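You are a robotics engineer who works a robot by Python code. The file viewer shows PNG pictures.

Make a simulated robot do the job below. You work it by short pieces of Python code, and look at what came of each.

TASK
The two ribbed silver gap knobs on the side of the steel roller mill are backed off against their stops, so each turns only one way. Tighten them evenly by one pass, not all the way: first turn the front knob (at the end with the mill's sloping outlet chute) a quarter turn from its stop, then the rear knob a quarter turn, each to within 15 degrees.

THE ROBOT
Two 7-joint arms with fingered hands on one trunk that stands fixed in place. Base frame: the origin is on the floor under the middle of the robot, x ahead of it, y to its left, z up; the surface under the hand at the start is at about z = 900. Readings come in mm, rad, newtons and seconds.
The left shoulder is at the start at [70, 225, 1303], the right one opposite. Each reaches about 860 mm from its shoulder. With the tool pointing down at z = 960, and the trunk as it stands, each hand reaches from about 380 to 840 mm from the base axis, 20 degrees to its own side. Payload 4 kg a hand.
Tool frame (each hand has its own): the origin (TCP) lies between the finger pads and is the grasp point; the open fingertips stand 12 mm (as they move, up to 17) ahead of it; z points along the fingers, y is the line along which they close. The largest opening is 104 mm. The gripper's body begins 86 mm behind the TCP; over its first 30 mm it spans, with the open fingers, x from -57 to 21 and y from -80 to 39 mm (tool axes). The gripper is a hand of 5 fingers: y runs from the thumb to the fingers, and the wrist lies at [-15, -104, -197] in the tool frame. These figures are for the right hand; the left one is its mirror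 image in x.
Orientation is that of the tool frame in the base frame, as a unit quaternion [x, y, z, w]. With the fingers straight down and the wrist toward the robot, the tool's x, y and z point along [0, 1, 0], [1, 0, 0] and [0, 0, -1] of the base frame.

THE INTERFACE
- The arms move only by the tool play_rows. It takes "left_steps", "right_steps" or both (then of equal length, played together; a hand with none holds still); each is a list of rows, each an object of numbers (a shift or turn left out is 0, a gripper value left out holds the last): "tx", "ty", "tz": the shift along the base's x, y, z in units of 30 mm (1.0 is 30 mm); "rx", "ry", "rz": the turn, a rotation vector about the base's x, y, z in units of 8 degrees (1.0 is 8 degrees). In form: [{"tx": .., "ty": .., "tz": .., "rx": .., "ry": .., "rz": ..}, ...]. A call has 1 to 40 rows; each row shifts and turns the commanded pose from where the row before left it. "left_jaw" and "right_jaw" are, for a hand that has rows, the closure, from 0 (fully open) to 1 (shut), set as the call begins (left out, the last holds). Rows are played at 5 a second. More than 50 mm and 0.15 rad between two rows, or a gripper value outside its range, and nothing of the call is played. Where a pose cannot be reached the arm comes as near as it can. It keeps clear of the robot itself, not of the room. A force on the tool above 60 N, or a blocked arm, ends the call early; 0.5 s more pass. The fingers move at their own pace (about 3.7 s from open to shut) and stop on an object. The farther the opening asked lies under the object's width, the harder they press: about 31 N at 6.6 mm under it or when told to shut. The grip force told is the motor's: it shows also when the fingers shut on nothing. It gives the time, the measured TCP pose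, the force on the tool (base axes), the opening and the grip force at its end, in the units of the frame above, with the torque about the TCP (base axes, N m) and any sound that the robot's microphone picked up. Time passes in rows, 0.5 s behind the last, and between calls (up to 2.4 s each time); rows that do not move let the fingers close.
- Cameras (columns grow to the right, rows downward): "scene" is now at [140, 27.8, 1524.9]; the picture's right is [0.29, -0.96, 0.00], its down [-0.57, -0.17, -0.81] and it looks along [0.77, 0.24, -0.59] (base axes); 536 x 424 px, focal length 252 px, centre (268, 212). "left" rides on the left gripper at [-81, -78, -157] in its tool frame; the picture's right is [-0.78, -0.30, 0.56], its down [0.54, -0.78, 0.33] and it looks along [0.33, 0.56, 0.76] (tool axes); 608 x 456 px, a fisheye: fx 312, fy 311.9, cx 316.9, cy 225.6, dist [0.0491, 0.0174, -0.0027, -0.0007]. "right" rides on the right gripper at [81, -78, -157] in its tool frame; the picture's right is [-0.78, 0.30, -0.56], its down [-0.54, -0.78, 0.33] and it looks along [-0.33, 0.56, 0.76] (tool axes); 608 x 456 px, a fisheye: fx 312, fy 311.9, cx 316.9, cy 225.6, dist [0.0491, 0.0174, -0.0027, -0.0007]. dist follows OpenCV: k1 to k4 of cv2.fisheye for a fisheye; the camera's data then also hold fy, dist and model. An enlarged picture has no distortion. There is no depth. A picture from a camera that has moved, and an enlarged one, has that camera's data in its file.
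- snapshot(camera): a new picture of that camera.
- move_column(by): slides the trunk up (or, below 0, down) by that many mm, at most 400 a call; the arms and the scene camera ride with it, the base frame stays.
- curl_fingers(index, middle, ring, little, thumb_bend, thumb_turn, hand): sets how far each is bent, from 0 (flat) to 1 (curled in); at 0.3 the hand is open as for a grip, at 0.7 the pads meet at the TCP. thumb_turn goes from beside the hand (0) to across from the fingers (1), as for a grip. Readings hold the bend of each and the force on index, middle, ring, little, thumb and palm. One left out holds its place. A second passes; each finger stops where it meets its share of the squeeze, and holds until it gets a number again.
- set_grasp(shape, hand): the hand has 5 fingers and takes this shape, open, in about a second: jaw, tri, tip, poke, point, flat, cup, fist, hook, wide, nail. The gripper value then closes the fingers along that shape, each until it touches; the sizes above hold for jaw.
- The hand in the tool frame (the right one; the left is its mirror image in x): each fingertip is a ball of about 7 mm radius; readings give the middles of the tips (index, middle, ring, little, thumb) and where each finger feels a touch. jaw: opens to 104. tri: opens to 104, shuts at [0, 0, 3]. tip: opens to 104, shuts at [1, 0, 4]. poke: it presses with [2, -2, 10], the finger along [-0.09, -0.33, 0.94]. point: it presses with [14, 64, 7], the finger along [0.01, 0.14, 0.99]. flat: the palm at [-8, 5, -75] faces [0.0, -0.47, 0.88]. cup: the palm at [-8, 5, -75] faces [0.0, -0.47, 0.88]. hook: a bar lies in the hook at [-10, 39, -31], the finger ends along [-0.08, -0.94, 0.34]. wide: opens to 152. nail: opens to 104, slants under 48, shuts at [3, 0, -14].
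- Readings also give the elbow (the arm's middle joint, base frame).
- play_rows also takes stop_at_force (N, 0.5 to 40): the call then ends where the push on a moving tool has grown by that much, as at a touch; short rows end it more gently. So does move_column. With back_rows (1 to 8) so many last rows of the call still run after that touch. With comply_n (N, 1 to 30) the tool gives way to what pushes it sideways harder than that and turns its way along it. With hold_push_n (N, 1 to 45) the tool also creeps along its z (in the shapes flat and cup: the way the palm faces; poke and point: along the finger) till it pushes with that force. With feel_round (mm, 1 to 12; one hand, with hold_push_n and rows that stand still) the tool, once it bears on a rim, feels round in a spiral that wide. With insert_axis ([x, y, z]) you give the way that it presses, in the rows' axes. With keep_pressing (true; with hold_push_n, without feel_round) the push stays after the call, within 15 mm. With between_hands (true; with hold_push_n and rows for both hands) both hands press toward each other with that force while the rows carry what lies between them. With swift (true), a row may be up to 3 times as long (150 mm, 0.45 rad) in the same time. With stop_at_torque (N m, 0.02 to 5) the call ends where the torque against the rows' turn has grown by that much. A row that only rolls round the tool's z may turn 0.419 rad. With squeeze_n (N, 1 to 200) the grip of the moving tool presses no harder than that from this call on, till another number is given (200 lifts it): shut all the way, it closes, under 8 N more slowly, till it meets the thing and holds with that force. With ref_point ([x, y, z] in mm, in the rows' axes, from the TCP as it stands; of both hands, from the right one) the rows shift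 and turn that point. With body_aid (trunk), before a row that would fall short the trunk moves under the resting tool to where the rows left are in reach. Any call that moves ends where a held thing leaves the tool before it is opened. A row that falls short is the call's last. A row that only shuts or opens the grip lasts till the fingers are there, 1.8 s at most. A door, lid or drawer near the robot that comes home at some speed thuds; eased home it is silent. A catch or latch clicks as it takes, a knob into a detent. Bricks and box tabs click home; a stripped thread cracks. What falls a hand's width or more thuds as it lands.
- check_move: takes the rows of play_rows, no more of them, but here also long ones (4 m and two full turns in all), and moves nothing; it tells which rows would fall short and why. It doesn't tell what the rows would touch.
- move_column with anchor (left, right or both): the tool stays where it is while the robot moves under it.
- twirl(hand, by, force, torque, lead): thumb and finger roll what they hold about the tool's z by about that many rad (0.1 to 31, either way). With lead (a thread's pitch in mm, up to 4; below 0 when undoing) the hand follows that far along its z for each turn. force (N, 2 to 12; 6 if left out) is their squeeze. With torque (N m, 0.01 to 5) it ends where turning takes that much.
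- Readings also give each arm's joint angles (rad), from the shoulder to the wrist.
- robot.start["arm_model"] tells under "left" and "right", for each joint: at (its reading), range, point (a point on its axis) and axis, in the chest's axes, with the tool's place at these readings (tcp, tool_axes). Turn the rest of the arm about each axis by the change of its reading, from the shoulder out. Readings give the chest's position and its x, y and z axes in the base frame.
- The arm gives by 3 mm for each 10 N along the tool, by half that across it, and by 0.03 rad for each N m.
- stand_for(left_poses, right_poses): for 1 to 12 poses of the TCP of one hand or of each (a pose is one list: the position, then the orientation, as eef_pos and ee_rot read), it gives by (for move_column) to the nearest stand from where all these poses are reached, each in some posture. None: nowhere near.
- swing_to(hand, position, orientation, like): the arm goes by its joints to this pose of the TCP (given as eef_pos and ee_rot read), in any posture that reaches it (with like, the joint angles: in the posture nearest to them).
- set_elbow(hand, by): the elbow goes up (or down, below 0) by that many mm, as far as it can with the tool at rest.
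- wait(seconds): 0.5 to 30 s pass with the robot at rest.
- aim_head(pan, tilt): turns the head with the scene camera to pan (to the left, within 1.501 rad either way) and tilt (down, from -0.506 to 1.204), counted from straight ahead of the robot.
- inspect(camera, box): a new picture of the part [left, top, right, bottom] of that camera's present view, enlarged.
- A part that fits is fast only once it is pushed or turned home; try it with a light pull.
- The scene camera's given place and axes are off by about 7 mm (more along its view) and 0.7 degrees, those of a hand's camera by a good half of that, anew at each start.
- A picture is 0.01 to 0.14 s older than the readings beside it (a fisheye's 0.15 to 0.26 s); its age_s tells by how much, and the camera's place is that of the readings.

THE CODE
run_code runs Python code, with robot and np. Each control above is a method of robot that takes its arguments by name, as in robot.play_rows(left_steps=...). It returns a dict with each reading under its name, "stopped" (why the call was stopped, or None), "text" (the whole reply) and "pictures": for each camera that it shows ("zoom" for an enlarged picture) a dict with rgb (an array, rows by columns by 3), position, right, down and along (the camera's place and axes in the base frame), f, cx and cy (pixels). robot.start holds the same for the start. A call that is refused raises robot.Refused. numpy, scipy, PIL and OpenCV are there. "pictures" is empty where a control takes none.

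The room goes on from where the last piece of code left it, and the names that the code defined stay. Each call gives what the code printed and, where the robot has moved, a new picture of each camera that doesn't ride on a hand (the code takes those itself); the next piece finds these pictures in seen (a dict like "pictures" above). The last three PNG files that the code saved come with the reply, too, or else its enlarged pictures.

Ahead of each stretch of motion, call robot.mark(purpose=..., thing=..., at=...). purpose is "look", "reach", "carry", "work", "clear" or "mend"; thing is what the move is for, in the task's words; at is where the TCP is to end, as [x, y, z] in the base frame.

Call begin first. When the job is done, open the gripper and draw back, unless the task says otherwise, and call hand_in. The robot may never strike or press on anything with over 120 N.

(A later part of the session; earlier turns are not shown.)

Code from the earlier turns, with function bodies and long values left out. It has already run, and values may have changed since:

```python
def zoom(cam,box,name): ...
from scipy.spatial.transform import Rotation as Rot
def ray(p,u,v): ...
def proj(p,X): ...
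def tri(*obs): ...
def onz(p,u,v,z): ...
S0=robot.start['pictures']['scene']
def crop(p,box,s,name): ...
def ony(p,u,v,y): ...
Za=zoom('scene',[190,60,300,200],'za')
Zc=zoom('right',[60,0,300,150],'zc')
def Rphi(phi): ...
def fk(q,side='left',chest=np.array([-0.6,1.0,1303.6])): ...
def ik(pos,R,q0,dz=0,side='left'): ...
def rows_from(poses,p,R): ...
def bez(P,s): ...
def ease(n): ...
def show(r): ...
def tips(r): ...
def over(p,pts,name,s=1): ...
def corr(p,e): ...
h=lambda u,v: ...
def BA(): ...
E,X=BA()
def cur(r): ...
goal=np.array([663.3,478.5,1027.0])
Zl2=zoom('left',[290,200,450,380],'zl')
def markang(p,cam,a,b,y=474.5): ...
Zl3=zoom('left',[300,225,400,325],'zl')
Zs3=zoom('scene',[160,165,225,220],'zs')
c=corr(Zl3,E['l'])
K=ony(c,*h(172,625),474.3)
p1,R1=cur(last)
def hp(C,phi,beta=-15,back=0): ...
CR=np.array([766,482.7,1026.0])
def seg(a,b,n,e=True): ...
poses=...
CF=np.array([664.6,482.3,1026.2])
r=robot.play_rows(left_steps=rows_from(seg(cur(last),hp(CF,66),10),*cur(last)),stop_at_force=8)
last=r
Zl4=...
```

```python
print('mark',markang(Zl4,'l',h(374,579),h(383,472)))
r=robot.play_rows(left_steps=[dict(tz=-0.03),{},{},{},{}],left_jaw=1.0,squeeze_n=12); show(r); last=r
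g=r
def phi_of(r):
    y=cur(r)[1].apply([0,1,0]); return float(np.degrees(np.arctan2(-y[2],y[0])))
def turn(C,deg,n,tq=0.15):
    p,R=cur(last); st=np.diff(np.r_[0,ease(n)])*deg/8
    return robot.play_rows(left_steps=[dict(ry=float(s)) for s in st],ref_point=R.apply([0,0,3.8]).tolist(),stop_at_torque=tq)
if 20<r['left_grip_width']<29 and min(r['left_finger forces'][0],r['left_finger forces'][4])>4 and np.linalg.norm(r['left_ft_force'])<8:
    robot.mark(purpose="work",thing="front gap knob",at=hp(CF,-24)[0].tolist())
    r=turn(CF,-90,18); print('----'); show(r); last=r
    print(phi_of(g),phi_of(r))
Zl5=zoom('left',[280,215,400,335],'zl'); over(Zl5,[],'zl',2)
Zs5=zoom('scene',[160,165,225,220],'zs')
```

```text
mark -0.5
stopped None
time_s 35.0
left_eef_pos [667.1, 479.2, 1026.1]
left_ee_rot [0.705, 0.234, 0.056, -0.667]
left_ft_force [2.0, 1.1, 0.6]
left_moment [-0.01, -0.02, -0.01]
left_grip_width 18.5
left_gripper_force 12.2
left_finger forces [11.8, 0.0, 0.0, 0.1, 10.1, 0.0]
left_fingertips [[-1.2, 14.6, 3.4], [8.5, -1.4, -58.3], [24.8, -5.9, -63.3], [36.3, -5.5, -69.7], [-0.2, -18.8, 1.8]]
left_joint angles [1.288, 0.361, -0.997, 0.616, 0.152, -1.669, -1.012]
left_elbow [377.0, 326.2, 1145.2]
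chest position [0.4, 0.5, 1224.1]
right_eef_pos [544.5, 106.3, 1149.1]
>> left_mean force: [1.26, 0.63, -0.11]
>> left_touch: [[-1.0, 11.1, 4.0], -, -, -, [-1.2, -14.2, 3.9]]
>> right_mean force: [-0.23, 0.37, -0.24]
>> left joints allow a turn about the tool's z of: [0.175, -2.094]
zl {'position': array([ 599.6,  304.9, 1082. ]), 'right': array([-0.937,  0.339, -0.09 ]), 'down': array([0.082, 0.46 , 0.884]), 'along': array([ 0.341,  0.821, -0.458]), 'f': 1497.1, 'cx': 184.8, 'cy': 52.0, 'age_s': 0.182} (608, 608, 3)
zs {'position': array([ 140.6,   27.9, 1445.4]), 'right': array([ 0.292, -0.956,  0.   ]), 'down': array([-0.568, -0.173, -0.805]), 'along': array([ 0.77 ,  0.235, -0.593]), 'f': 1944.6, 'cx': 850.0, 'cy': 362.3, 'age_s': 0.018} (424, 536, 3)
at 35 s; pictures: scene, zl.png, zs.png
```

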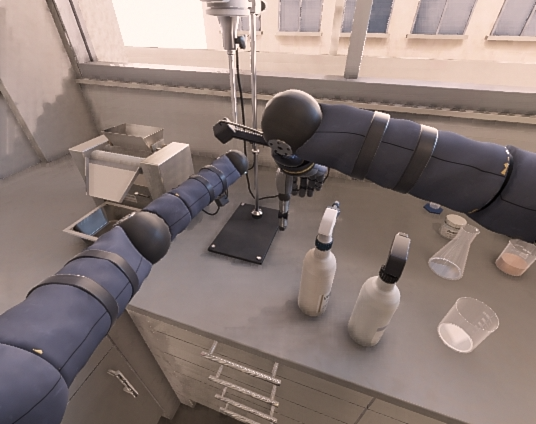

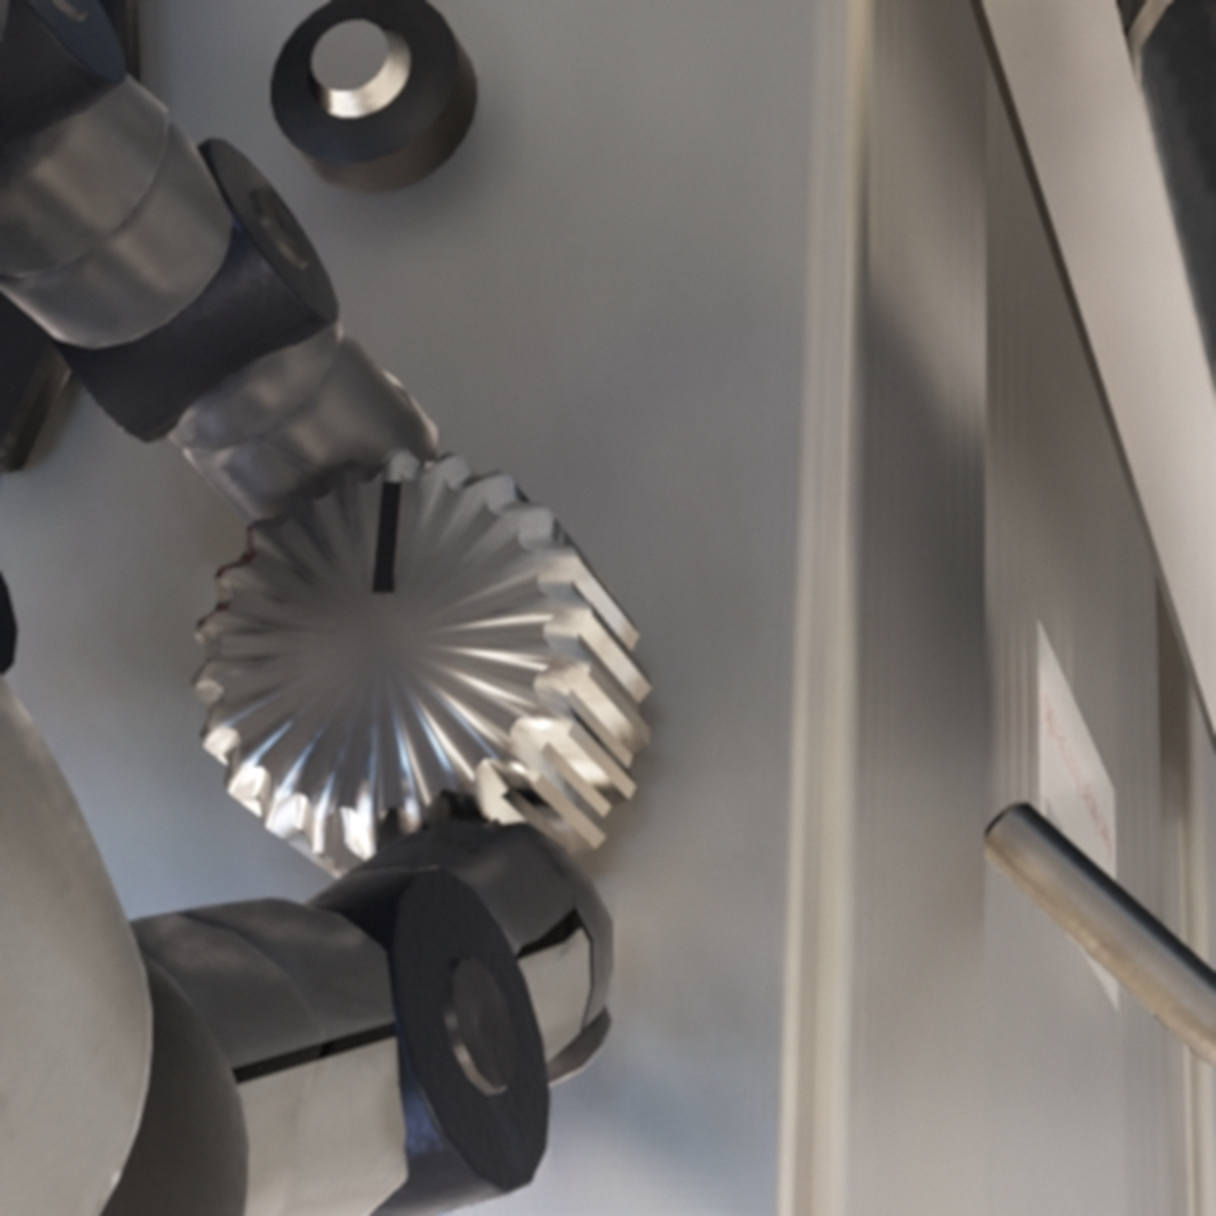

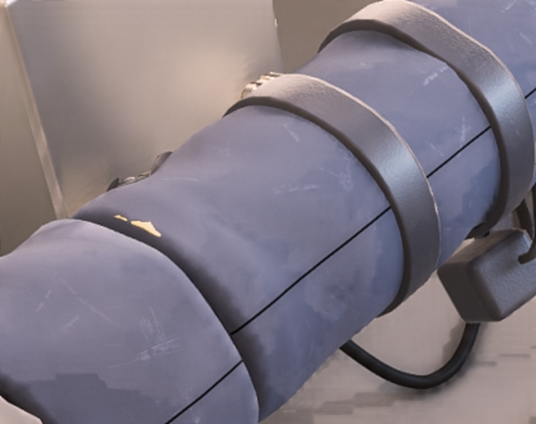

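```python
def turn(c,deg,n,tq=0.15):
    p,R=cur(last); st=np.diff(np.r_[0,ease(n)])*deg/8
    return robot.play_rows(left_steps=[dict(ry=float(s)) for s in st],ref_point=R.apply(c).tolist(),stop_at_torque=tq)
robot.mark(purpose="work",thing="front gap knob",at=hp(CF,-24)[0].tolist())
r=turn([-1.0,-1.3,4.0],-90,20); show(r); last=r
print(phi_of(g),phi_of(r))
Zl6=zoom('left',[280,215,400,335],'zl'); over(Zl6,[],'zl',2)
Zs6=zoom('scene',[160,165,225,220],'zs')
```

```text
stopped None
time_s 39.3
left_eef_pos [663.2, 478.9, 1029.2]
left_ee_rot [0.461, 0.637, 0.537, -0.305]
left_ft_force [3.5, 0.6, 0.8]
left_moment [-0.01, -0.01, -0.05]
left_grip_width 17.5
left_gripper_force 11.9
left_finger forces [12.7, 0.0, 0.0, 0.0, 10.3, 0.0]
left_fingertips [[-1.2, 14.6, 3.4], [9.3, -1.8, -59.1], [24.3, -3.5, -65.8], [36.5, -6.2, -69.8], [-1.0, -18.3, 3.3]]
left_joint angles [0.813, 0.73, -0.922, 1.44, -0.597, -1.408, 0.485]
left_elbow [264.7, 434.7, 1056.9]
chest position [-0.0, 0.4, 1223.8]
right_eef_pos [544.1, 106.1, 1149.3]
>> left_touch: [[-1.2, 11.4, 4.3], -, -, -, [-0.4, -12.9, 3.6]]
>> left joints allow a turn about the tool's z of: [2.443, -1.396]
66.12625687568256 -23.769379076093262
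zl {'position': array([607.8, 306.4, 964. ]), 'right': array([ 0.088,  0.335, -0.938]), 'down': array([-0.884,  0.46 ,  0.082]), 'along': array([0.459, 0.822, 0.337]), 'f': 1497.1, 'cx': 184.8, 'cy': 52.0, 'age_s': 0.162} (608, 608, 3)
zs {'position': array([ 140.1,   27.8, 1445.2]), 'right': array([ 0.292, -0.956,  0.   ]), 'down': array([-0.567, -0.173, -0.805]), 'along': array([ 0.77 ,  0.235, -0.593]), 'f': 1944.6, 'cx': 850.0, 'cy': 362.3, 'age_s': 0.031} (424, 536, 3)
at 39 s; pictures: scene, zl.png, zs.png
```

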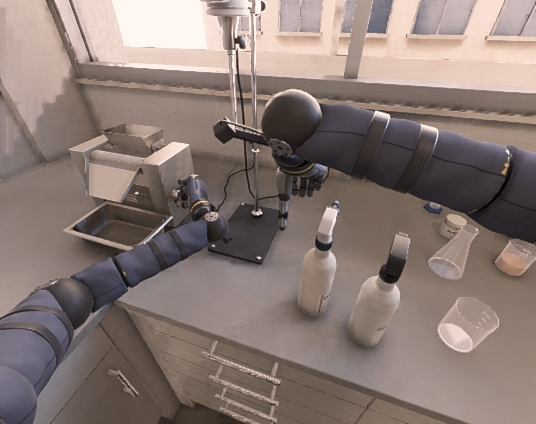

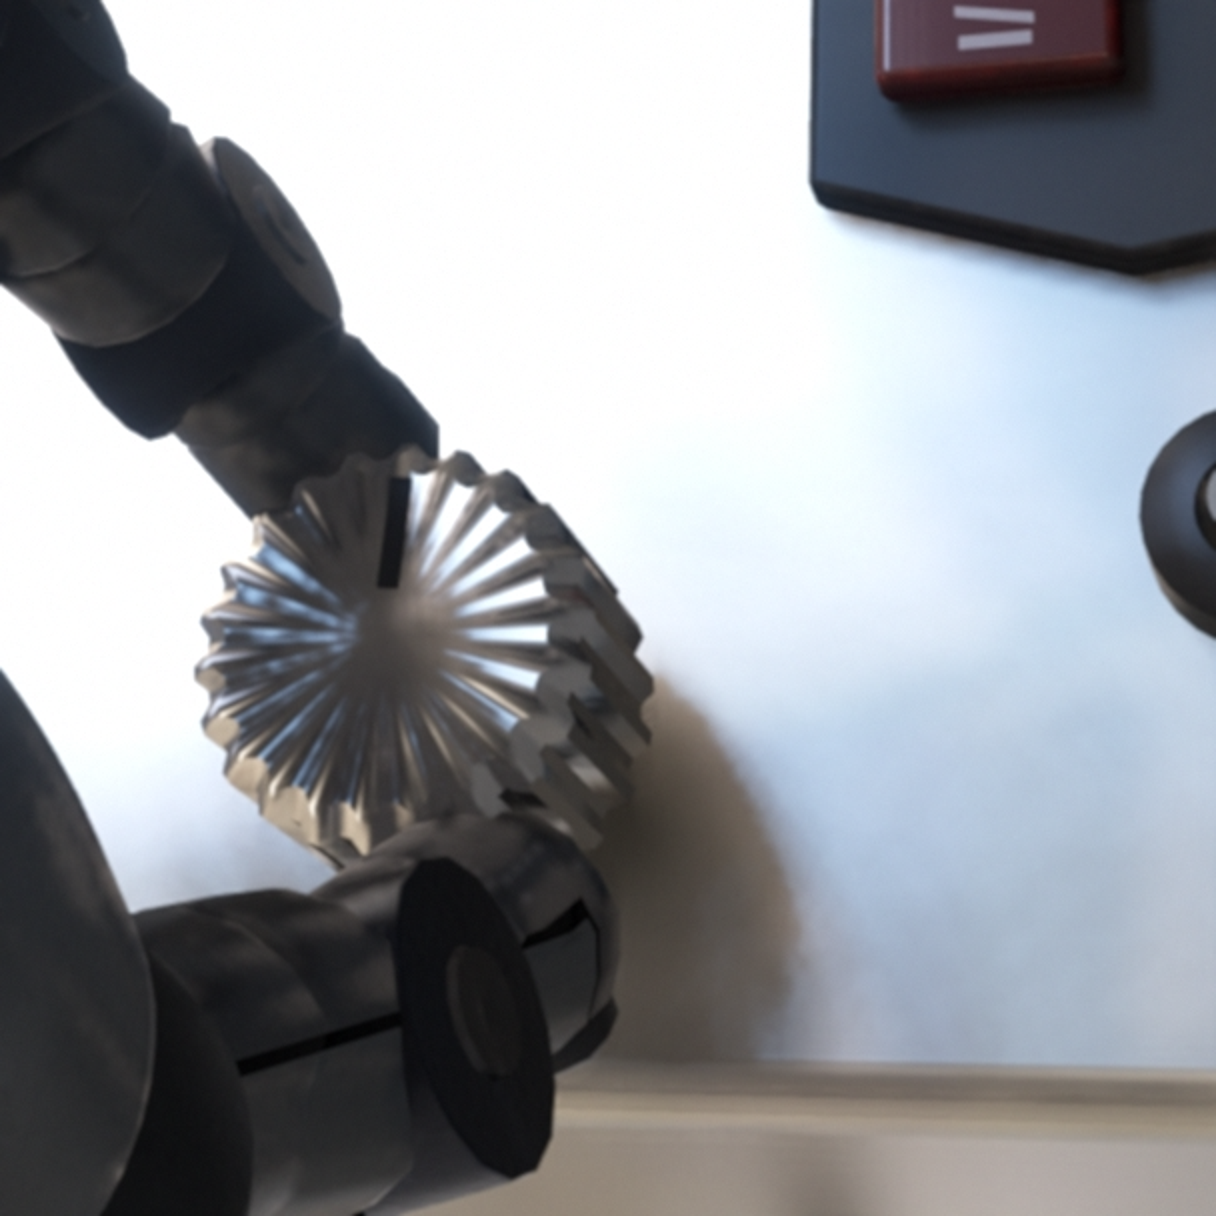

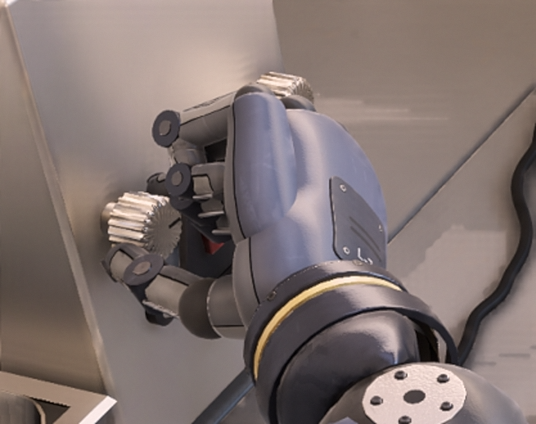

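```python
print('front mark',markang(Zl6,'l',h(388,587),h(400,478)))
for rr,c in [(g,[-1.1,-1.5,4]),(last,[-.8,-.75,4])]: print(cur(rr)[0]+cur(rr)[1].apply(c))
CF=np.array([664.2,482.5,1027.2]); CR=np.array([766.2,483.0,1026.8])
def transit():
    p,R=cur(last); c0=p+R.apply([0,0,3.8]); out=[]
    ctrl=[c0,c0-[0,32,0],c0-[0,36,0],CR-[0,36,0],CR-[0,32,0],CR]
    for s in np.linspace(0,1,23)[1:]:
        u=np.clip((s-0.12)/0.76,0,1); u=0.5*u+0.5*u*u*(3-2*u)
        out.append(hp(bez(ctrl,s),-24+u*(57+24),-15+u*31))
    return out
tr=transit()
for P,R in tr:
    print(P.round(),'idx',(P+R.apply([0,31,4])).round(),'th',(P+R.apply([0,-31,3])).round(),'wr',(P+R.apply([15,-104,-197])).round(),'cam',(P+R.apply([-81,-78,-157])).round())
arc=[hp(CR,57-91*s,16-34*s) for s in np.linspace(0,1,13)[1:]]
for P,R in arc: print('wr',(P+R.apply([15,-104,-197])).round(),'cam',(P+R.apply([-81,-78,-157])).round())
print(robot.check_move(left_steps=rows_from(tr+arc,*cur(last)))['text'])
robot.mark(purpose="clear",thing="front gap knob",at=cur(last)[0].tolist())
r=robot.play_rows(left_steps=[{}],left_jaw=0.55); show(r); last=r
Zl7=zoom('left',[280,215,400,335],'zl'); over(Zl7,[],'zl',2)
```

```text
front mark -88.7
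[ 664.587  482.787 1026.626]
[ 663.251  482.556 1027.243]
[ 663.  472. 1029.] idx [ 692.  476. 1041.] th [ 635.  475. 1016.] wr [ 542.  286. 1047.] cam [607. 300. 963.]
[ 664.  466. 1029.] idx [ 693.  470. 1041.] th [ 636.  469. 1016.] wr [ 542.  280. 1047.] cam [608. 294. 963.]
[ 665.  462. 1029.] idx [ 694.  466. 1040.] th [ 637.  465. 1016.] wr [ 544.  275. 1048.] cam [609. 289. 963.]
[ 668.  458. 1029.] idx [ 697.  462. 1039.] th [ 639.  461. 1018.] wr [ 550.  270. 1050.] cam [609. 286. 963.]
[ 672.  454. 1029.] idx [ 702.  458. 1037.] th [ 642.  457. 1020.] wr [ 556.  265. 1053.] cam [610. 284. 962.]
[ 677.  452. 1029.] idx [ 707.  456. 1034.] th [ 646.  455. 1022.] wr [ 565.  261. 1057.] cam [611. 283. 962.]
[ 683.  450. 1029.] idx [ 714.  454. 1032.] th [ 652.  453. 1025.] wr [ 575.  257. 1060.] cam [612. 283. 963.]
[ 690.  448. 1028.] idx [ 721.  452. 1029.] th [ 659.  451. 1027.] wr [ 585.  254. 1063.] cam [613. 283. 963.]
[ 698.  447. 1028.] idx [ 729.  451. 1025.] th [ 667.  450. 1030.] wr [ 596.  252. 1065.] cam [615. 285. 965.]
[ 706.  447. 1028.] idx [ 737.  451. 1022.] th [ 676.  450. 1033.] wr [ 608.  250. 1068.] cam [616. 287. 967.]
[ 715.  446. 1028.] idx [ 745.  450. 1019.] th [ 685.  449. 1036.] wr [ 619.  249. 1070.] cam [617. 290. 971.]
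[ 724.  447. 1027.] idx [ 752.  451. 1016.] th [ 695.  450. 1039.] wr [ 630.  249. 1072.] cam [618. 294. 975.]
[ 732.  447. 1027.] idx [ 759.  451. 1013.] th [ 705.  450. 1042.] wr [ 639.  250. 1074.] cam [618. 298. 981.]
[ 740.  449. 1027.] idx [ 766.  452. 1010.] th [ 714.  451. 1045.] wr [ 648.  251. 1077.] cam [619. 303. 988.]
[ 747.  450. 1027.] idx [ 771.  454. 1007.] th [ 723.  453. 1047.] wr [ 655.  253. 1080.] cam [619. 308. 995.]
[ 752.  452. 1026.] idx [ 775.  456. 1005.] th [ 731.  455. 1049.] wr [ 662.  256. 1083.] cam [ 620.  314. 1003.]
[ 757.  455. 1026.] idx [ 778.  459. 1004.] th [ 737.  458. 1050.] wr [ 667.  260. 1086.] cam [ 620.  320. 1011.]
[ 761.  458. 1026.] idx [ 780.  462. 1002.] th [ 743.  461. 1051.] wr [ 671.  264. 1088.] cam [ 620.  326. 1018.]
[ 763.  462. 1026.] idx [ 781.  466. 1001.] th [ 747.  465. 1052.] wr [ 673.  268. 1091.] cam [ 620.  333. 1024.]
[ 765.  467. 1026.] idx [ 782.  471. 1001.] th [ 748.  470. 1053.] wr [ 675.  273. 1092.] cam [ 621.  338. 1026.]
[ 765.  473. 1026.] idx [ 783.  476. 1001.] th [ 749.  476. 1053.] wr [ 675.  279. 1092.] cam [ 621.  344. 1026.]
[ 765.  479. 1026.] idx [ 783.  483. 1001.] th [ 749.  482. 1053.] wr [ 675.  286. 1092.] cam [ 621.  351. 1026.]
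wr [ 675.  284. 1086.] cam [ 628.  345. 1011.]
wr [ 675.  283. 1080.] cam [636. 339. 998.]
wr [ 674.  282. 1076.] cam [645. 334. 987.]
wr [ 673.  282. 1072.] cam [654. 329. 978.]
wr [ 671.  282. 1069.] cam [664. 325. 971.]
wr [ 668.  282. 1066.] cam [674. 321. 966.]
wr [ 664.  284. 1062.] cam [684. 317. 962.]
wr [ 660.  285. 1058.] cam [692. 314. 960.]
wr [ 655.  287. 1054.] cam [700. 311. 959.]
wr [ 649.  290. 1048.] cam [707. 309. 959.]
wr [ 643.  293. 1041.] cam [712. 307. 960.]
wr [ 637.  297. 1032.] cam [717. 305. 961.]
every row is in reach
left fingertips at the last pose, as now bent (base frame): [[780.0, 483.0, 1035.0], [750.0, 426.0, 1049.0], [738.0, 424.0, 1062.0], [730.0, 423.0, 1072.0], [752.0, 482.0, 1016.0]]
stopped None
time_s 40.8
left_eef_pos [662.7, 478.9, 1028.9]
left_ee_rot [0.46, 0.639, 0.535, -0.306]
left_ft_force [-0.6, -0.3, 0.7]
left_moment [-0.02, 0.0, 0.03]
left_grip_width 47.2
left_gripper_force 0.0
left_finger forces [0.0, 0.0, 0.0, 0.0, 0.1, 0.0]
left_fingertips [[0.0, 30.2, 3.6], [9.0, -3.5, -48.0], [24.8, -6.0, -56.8], [36.1, -8.0, -63.7], [-1.5, -30.9, 2.5]]
left_joint angles [0.813, 0.728, -0.922, 1.44, -0.597, -1.412, 0.483]
left_elbow [264.7, 434.7, 1056.9]
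chest position [-0.1, 0.3, 1223.8]
right_eef_pos [544.0, 106.2, 1149.4]
>> left_mean force: [0.41, 0.23, 0.26]
>> right_mean force: [-0.09, 0.02, 0.08]
>> left joints allow a turn about the tool's z of: [2.443, -1.396]
zl {'position': array([606.6, 305.2, 962.5]), 'right': array([ 0.087,  0.336, -0.938]), 'down': array([-0.886,  0.457,  0.081]), 'along': array([0.455, 0.824, 0.338]), 'f': 1497.1, 'cx': 184.8, 'cy': 52.0, 'age_s': 0.167} (608, 608, 3)
at 41 s; pictures: scene, zl.png
```

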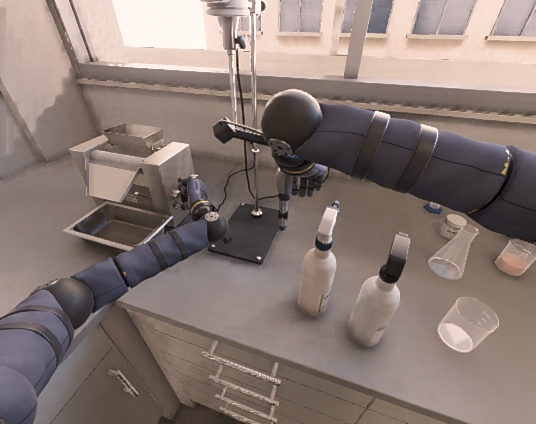

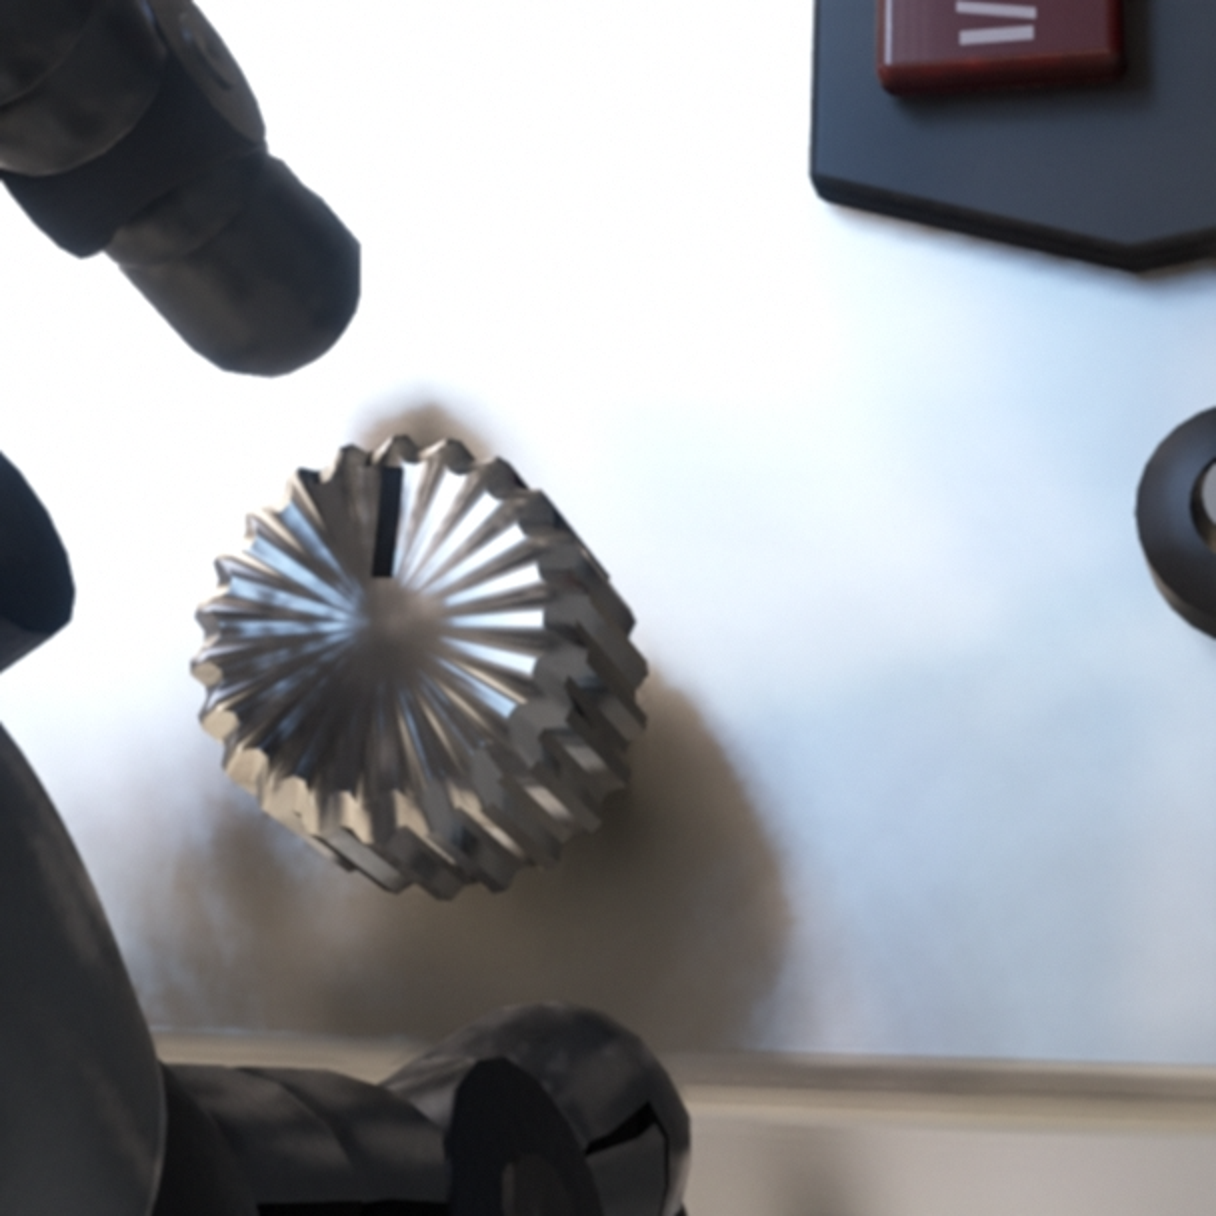

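```python
print('front mark',markang(Zl7,'l',h(382,576),h(392,468)))
tr=transit()
robot.mark(purpose="reach",thing="rear gap knob",at=tr[-1][0].tolist())
r=robot.play_rows(left_steps=rows_from(tr,*cur(last))); show(r); last=r
Zl8=zoom('left',[280,215,400,335],'zl')
T2=tips(r); over(corr(Zl8,E['l']),[(T2[0],7),(T2[4],7),(cur(r)[0]+cur(r)[1].apply([0,0,3.8])-[0,8,0],0)],'zl',2)
Zr8=zoom('right',[0,0,300,225],'zr')
```

```text
front mark -89.8
stopped None
time_s 45.7
left_eef_pos [768.0, 478.8, 1026.5]
left_ee_rot [-0.645, -0.103, -0.295, 0.697]
left_ft_force [-0.6, 0.6, 0.6]
left_moment [0.01, -0.02, 0.02]
left_grip_width 47.2
left_gripper_force 0.1
left_finger forces [0.0, 0.0, 0.1, 0.0, 0.0, 0.0]
left_fingertips [[0.0, 30.2, 3.6], [9.0, -3.5, -48.0], [25.4, -6.7, -55.1], [36.4, -8.0, -60.5], [-0.2, -31.2, 2.1]]
left_joint angles [1.218, 0.365, -1.08, 0.616, -0.075, -1.168, -1.063]
left_elbow [368.2, 327.2, 1124.5]
chest position [-0.1, 0.4, 1223.8]
right_eef_pos [544.0, 106.2, 1149.4]
>> left joints allow a turn about the tool's z of: [0.175, -1.745]
zl {'position': array([ 620.7,  351.1, 1025.9]), 'right': array([-0.653,  0.753, -0.076]), 'down': array([0.087, 0.175, 0.981]), 'along': array([ 0.752,  0.634, -0.18 ]), 'f': 1497.1, 'cx': 184.8, 'cy': 52.0, 'age_s': 0.182} (608, 608, 3)
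zr {'position': array([ 466.3,  188.4, 1308.8]), 'right': array([ 0.297, -0.776,  0.556]), 'down': array([-0.777, -0.535, -0.332]), 'along': array([ 0.555, -0.334, -0.762]), 'f': 283.7, 'cx': 608.3, 'cy': 608.3, 'age_s': 0.182} (608, 608, 3)
at 46 s; pictures: scene, zl.png, zr.png
```

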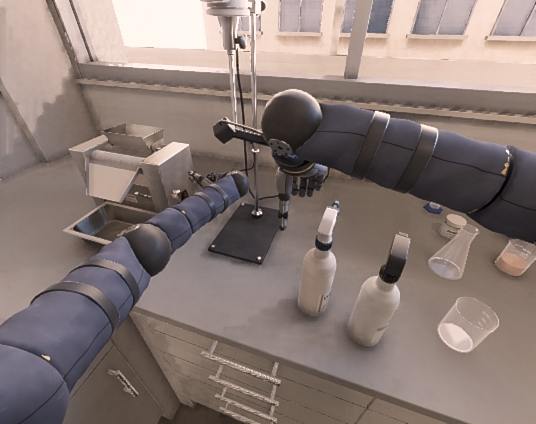

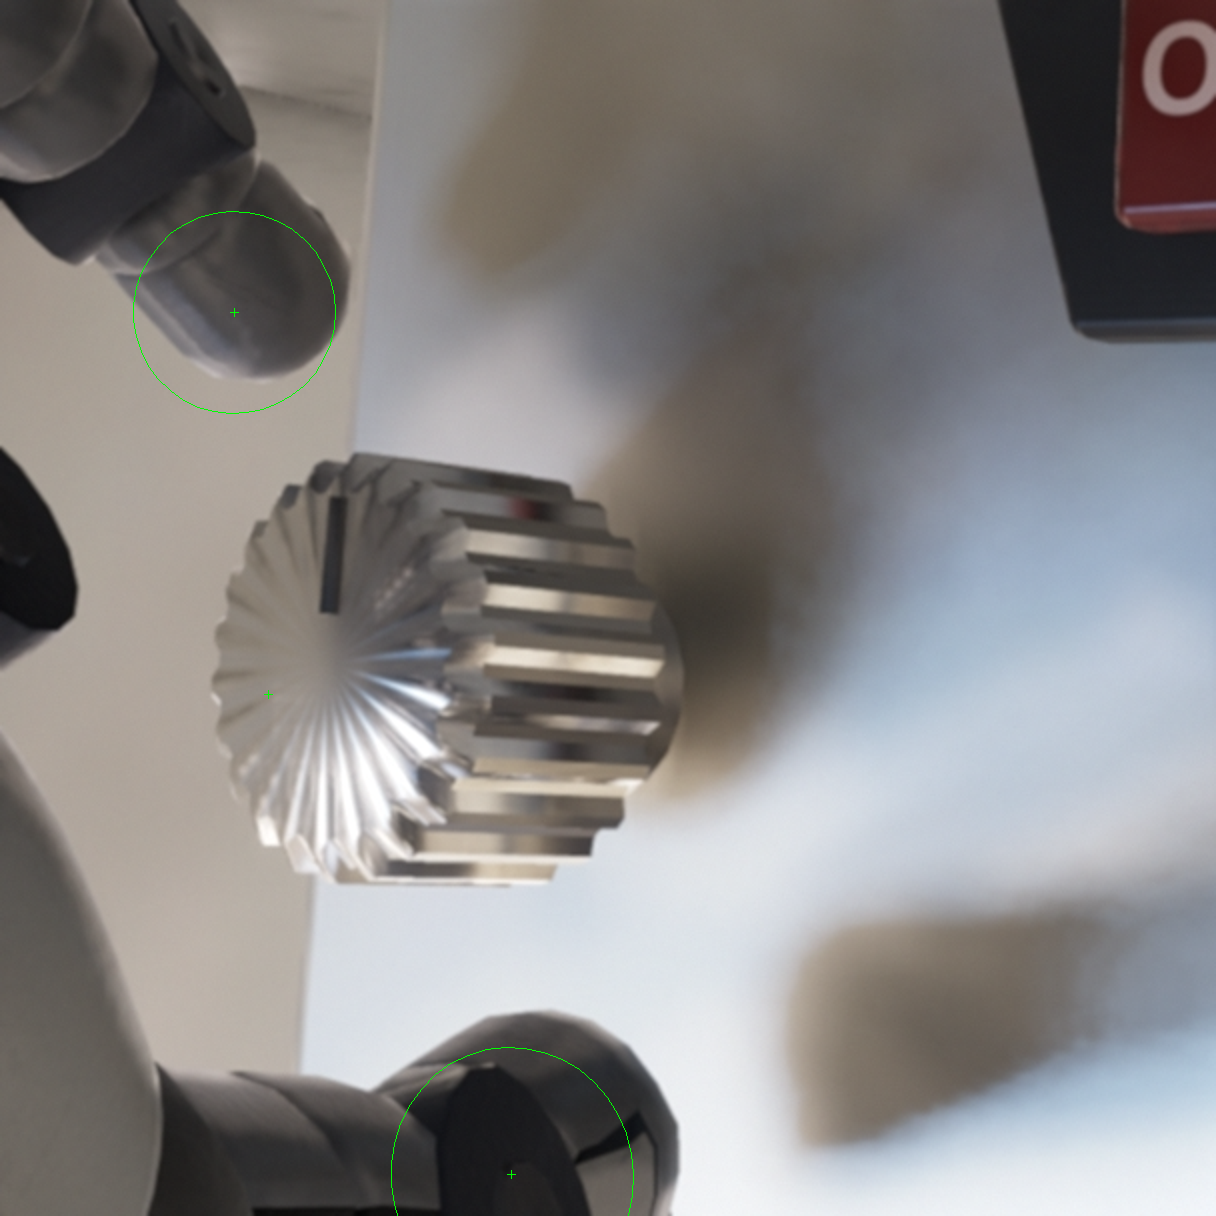

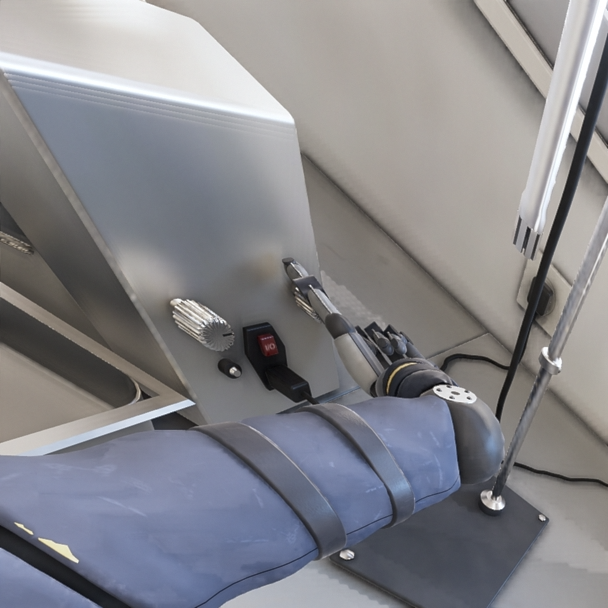

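```python
print('rear mark0',markang(Zl8,'l',h(330,612),h(338,497)))
def knob_in_tool(Z,rr,uv,dy):
    B=np.array([[-0.7757,-0.2972,0.5567],[0.5358,-0.7763,0.332],[0.3335,0.5558,0.7615]])
    t=dict(Z); t['position']=np.array([-81.5,-77.5,-157.]); t['right'],t['down'],t['along']=B
    o,d=ray(corr(t,E['l']),*uv); n=cur(rr)[1].inv().apply([0,1,0]); c=np.array([0,0,4.])
    Xf=o+d*((c-o)@n-dy)/(d@n); return Xf+dy*n
a=knob_in_tool(Zl5,g,h(378,647),8.3); b=knob_in_tool(Zl8,last,h(327,667),7.8)
print(a,b)
off=b-(a-np.array([-1.1,-1.5,4]))-np.array([-0.7,-0.7,4]); d=cur(last)[1].apply(off); print(off,d)
d=np.clip(d,-2.5,2.5); d[1]=0.4
r=robot.play_rows(left_steps=[dict(tx=d[0]/30,ty=d[1]/30,tz=d[2]/30),{},{},{},{},{}],left_jaw=1.0,squeeze_n=12); show(r); last=r; g2=r
Zl9=zoom('left',[280,215,400,335],'zl'); over(Zl9,[],'zl',2)
```

```text
rear mark0 -0.7
[-2.42   0.059  4.639] [-3.539  0.085  2.974]
[-1.519 -0.774 -1.665] [-2.038 -1.17  -0.391]
stopped None
time_s 47.4
left_eef_pos [764.8, 480.1, 1026.8]
left_ee_rot [-0.645, -0.103, -0.295, 0.697]
left_ft_force [0.6, 0.9, -0.3]
left_moment [-0.03, -0.03, -0.04]
left_grip_width 19.6
left_gripper_force 11.8
left_finger forces [6.9, 0.0, 0.0, 0.0, 6.5, 0.1]
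left_fingertips [[-1.0, 15.8, 4.3], [7.6, -3.2, -48.3], [24.2, -6.9, -56.9], [36.1, -8.6, -62.5], [0.4, -18.3, 3.0]]
left_joint angles [1.213, 0.375, -1.079, 0.637, -0.075, -1.176, -1.063]
left_elbow [365.9, 330.3, 1120.8]
chest position [-0.0, 0.2, 1223.8]
right_eef_pos [544.0, 106.0, 1149.4]
>> left_mean force: [0.03, 0.16, 0.08]
>> left_touch: [[-1.1, 11.6, 3.9], -, -, -, [-1.5, -13.7, 2.6]]
>> right_mean force: [0.11, -0.1, 0.2]
>> left joints allow a turn about the tool's z of: [0.175, -1.745]
zl {'position': array([ 620. ,  351.8, 1024.2]), 'right': array([-0.652,  0.754, -0.075]), 'down': array([0.088, 0.174, 0.981]), 'along': array([ 0.753,  0.633, -0.179]), 'f': 1497.1, 'cx': 184.8, 'cy': 52.0, 'age_s': 0.187} (608, 608, 3)
at 47 s; pictures: scene, zl.png
```

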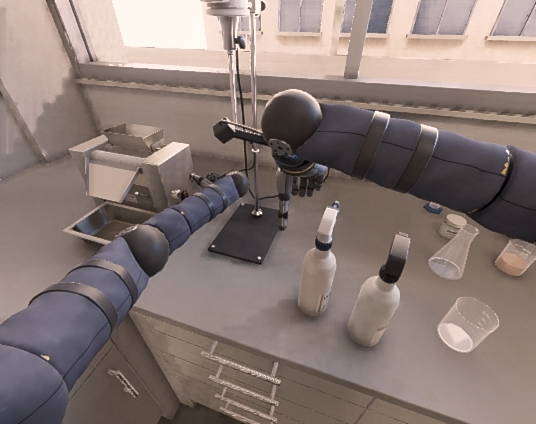

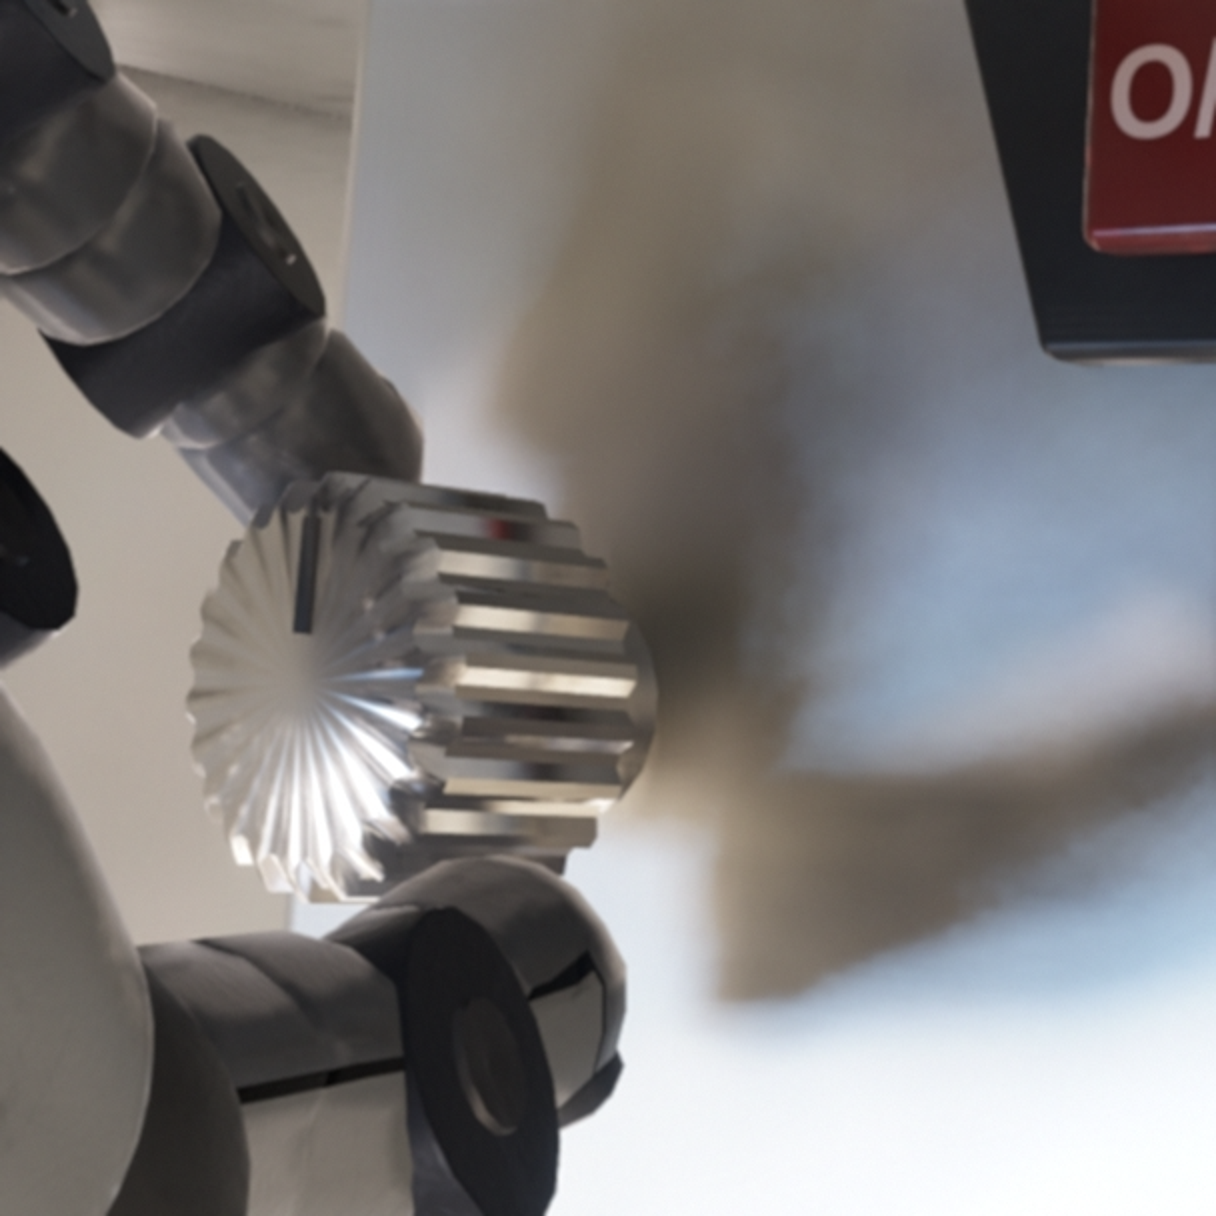

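```python
c=np.array([-0.9,-1.0,3.6]); p,R=cur(last)
Ra=hp(CR,57,16)[1]; C=p+Ra.apply(c)
arc=[]
for s in ease(22):
    Rn=hp(CR,57-90*s,16-34*s)[1]; arc.append((C-Rn.apply(c),Rn))
robot.mark(purpose="work",thing="rear gap knob",at=arc[-1][0].tolist())
r=robot.play_rows(left_steps=rows_from(arc,p,Ra),stop_at_torque=0.17); show(r); last=r
print(phi_of(g2),phi_of(r))
Zl10=zoom('left',[280,215,400,335],'zl'); over(Zl10,[],'zl',2)
Zs10=zoom('scene',[150,160,280,270],'zs')
```

```text
stopped None
time_s 52.1
left_eef_pos [763.7, 480.6, 1030.2]
left_ee_rot [0.426, 0.666, 0.565, -0.237]
left_ft_force [-1.5, 0.6, 1.1]
left_moment [0.07, 0.04, -0.01]
left_grip_width 18.7
left_gripper_force 12.0
left_finger forces [10.7, 0.0, 0.0, 0.1, 11.8, 0.0]
left_fingertips [[-0.4, 15.5, 3.5], [8.1, -3.6, -59.1], [24.8, -3.6, -64.5], [36.4, -5.0, -69.8], [0.1, -18.1, 3.3]]
left_joint angles [1.047, 0.478, -1.047, 0.838, -0.709, -1.168, 0.829]
left_elbow [336.4, 361.8, 1083.9]
chest position [-0.6, 0.4, 1224.0]
right_eef_pos [543.5, 106.2, 1149.6]
>> left_touch: [[-0.7, 12.2, 3.8], -, -, -, [-0.8, -13.0, 3.5]]
>> left joints allow a turn about the tool's z of: [1.571, -0.349]
57.0162194157995 -33.39595381406181
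zl {'position': array([713.3, 305.6, 961.1]), 'right': array([ 0.253,  0.299, -0.92 ]), 'down': array([-0.874,  0.478, -0.085]), 'along': array([0.415, 0.826, 0.383]), 'f': 1497.1, 'cx': 184.8, 'cy': 52.0, 'age_s': 0.168} (608, 608, 3)
zs {'position': array([ 139.4,   27.8, 1445.4]), 'right': array([ 0.292, -0.956,  0.   ]), 'down': array([-0.567, -0.173, -0.805]), 'along': array([ 0.77 ,  0.235, -0.593]), 'f': 972.3, 'cx': 472.3, 'cy': 200.4, 'age_s': 0.038} (424, 536, 3)
at 52 s; pictures: scene, zl.png, zs.png
```

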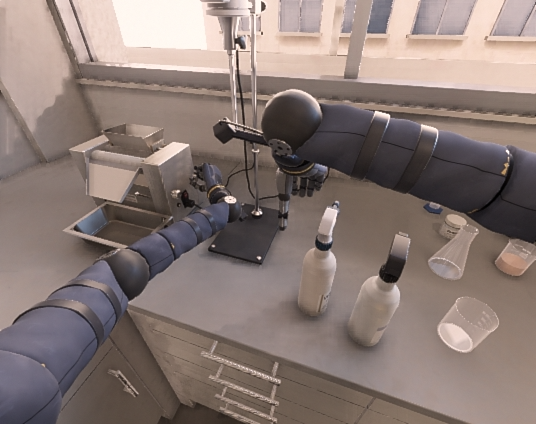

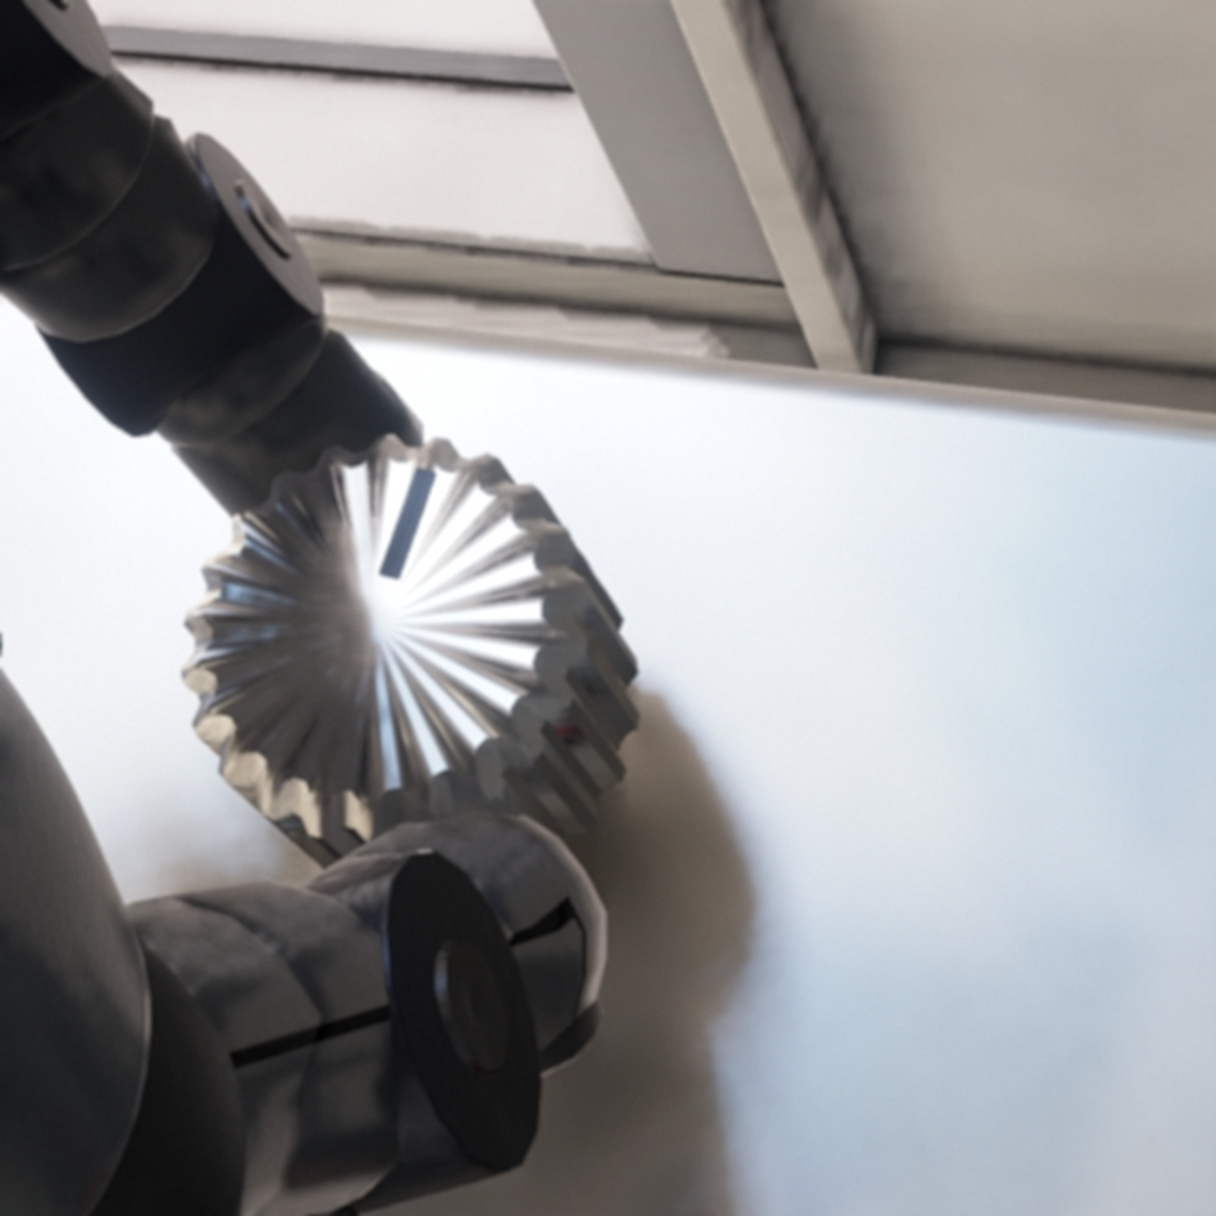

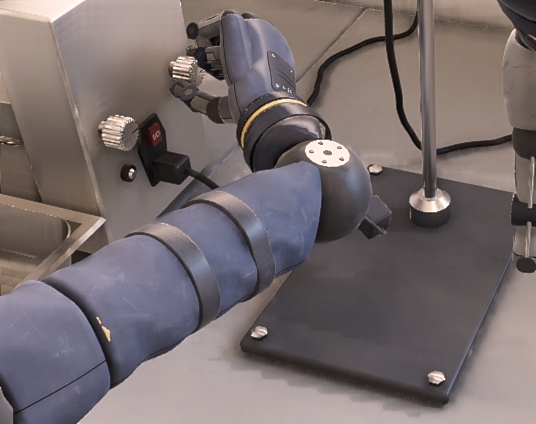

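```python
print('rear mark',markang(Zl10,'l',h(389,577),h(426,470)))
def retreat():
    p,R=cur(last); c0=p+R.apply([0,0,3.8]); out=[]
    ctrl=[c0,c0-[0,45,0],c0-[15,65,-5],[690,415,1055],[590,410,1080]]
    for s in ease(16):
        u=np.clip((s-0.15)/0.85,0,1)
        out.append(hp(bez(ctrl,s),-33.4+u*25,-18+u*8))
    return out
rt=retreat()
for P,R in rt:
    print(P.round(),'th',(P+R.apply([0,-68,3])).round(),'wr',(P+R.apply([15,-104,-197])).round(),'cam',(P+R.apply([-81,-78,-157])).round())
print(robot.check_move(left_steps=rows_from(rt,*cur(last)))['text'])
```

```text
rear mark -85.6
[ 764.  476. 1030.] th [707. 479. 992.] wr [ 635.  294. 1036.] cam [714. 302. 964.]
[ 763.  468. 1030.] th [707. 471. 992.] wr [ 635.  285. 1036.] cam [714. 294. 964.]
[ 761.  457. 1031.] th [705. 460. 993.] wr [ 633.  274. 1037.] cam [712. 283. 964.]
[ 758.  448. 1032.] th [700. 450. 996.] wr [ 631.  264. 1040.] cam [707. 274. 965.]
[ 753.  439. 1034.] th [ 694.  442. 1000.] wr [ 628.  255. 1045.] cam [701. 266. 967.]
[ 746.  432. 1036.] th [ 686.  435. 1005.] wr [ 622.  247. 1050.] cam [692. 259. 970.]
[ 737.  427. 1039.] th [ 676.  430. 1010.] wr [ 615.  241. 1056.] cam [682. 254. 973.]
[ 726.  422. 1043.] th [ 663.  425. 1016.] wr [ 605.  235. 1062.] cam [669. 250. 977.]
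[ 712.  418. 1047.] th [ 649.  421. 1022.] wr [ 593.  230. 1068.] cam [653. 246. 981.]
[ 696.  415. 1052.] th [ 631.  418. 1030.] wr [ 578.  226. 1076.] cam [635. 244. 986.]
[ 677.  412. 1057.] th [ 612.  415. 1038.] wr [ 561.  223. 1083.] cam [615. 242. 992.]
[ 655.  410. 1063.] th [ 590.  413. 1047.] wr [ 541.  220. 1092.] cam [591. 240. 999.]
[ 631.  409. 1070.] th [ 565.  411. 1056.] wr [ 519.  218. 1100.] cam [ 565.  239. 1006.]
[ 611.  407. 1075.] th [ 544.  410. 1063.] wr [ 500.  216. 1107.] cam [ 543.  238. 1011.]
[ 597.  407. 1079.] th [ 530.  410. 1068.] wr [ 487.  215. 1112.] cam [ 528.  238. 1015.]
[ 590.  406. 1081.] th [ 523.  409. 1070.] wr [ 480.  215. 1114.] cam [ 520.  238. 1017.]
every row is in reach
left fingertips at the last pose, as now bent (base frame): [[606.0, 410.0, 1082.0], [584.0, 349.0, 1098.0], [581.0, 346.0, 1115.0], [578.0, 344.0, 1128.0], [572.0, 409.0, 1077.0]]
at 52 s; pictures: scene
```

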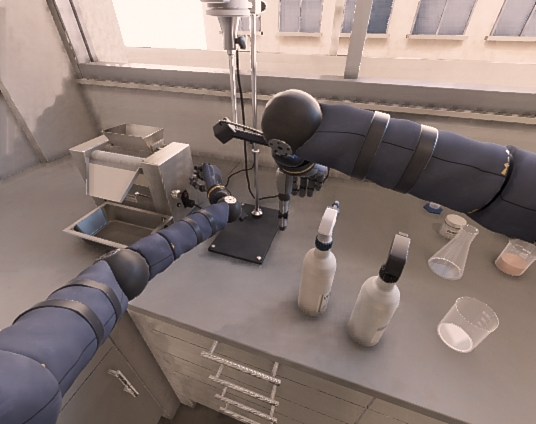

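```python
robot.mark(purpose="clear",thing="rear gap knob",at=[615,406,1076])
r=robot.play_rows(left_steps=[{}],left_jaw=0.65); show(r); last=r
Zl11=zoom('left',[280,215,400,335],'zl'); over(Zl11,[],'zl',2)
```

```text
stopped None
time_s 53.6
left_eef_pos [764.0, 481.4, 1028.2]
left_ee_rot [0.426, 0.666, 0.564, -0.237]
left_ft_force [0.9, 0.8, 0.9]
left_moment [-0.01, 0.01, 0.01]
left_grip_width 36.1
left_gripper_force 0.1
left_finger forces [0.0, 0.0, 0.0, 0.0, 0.0, 0.1]
left_fingertips [[0.2, 24.9, 4.3], [9.5, -4.2, -47.5], [25.2, -7.6, -58.2], [37.4, -7.4, -63.0], [0.5, -26.3, 3.2]]
left_joint angles [1.049, 0.476, -1.047, 0.834, -0.709, -1.168, 0.829]
left_elbow [338.4, 357.7, 1083.7]
chest position [-0.0, 0.3, 1224.0]
right_eef_pos [544.0, 106.1, 1149.4]
>> left_mean force: [-0.3, 0.35, 0.22]
>> right_mean force: [0.18, -0.21, 0.15]
>> left joints allow a turn about the tool's z of: [1.571, -0.349]
zl {'position': array([714.8, 306.3, 961.1]), 'right': array([ 0.252,  0.299, -0.92 ]), 'down': array([-0.874,  0.478, -0.084]), 'along': array([0.415, 0.826, 0.382]), 'f': 1497.1, 'cx': 184.8, 'cy': 52.0, 'age_s': 0.173} (608, 608, 3)
at 54 s; pictures: scene, zl.png
```

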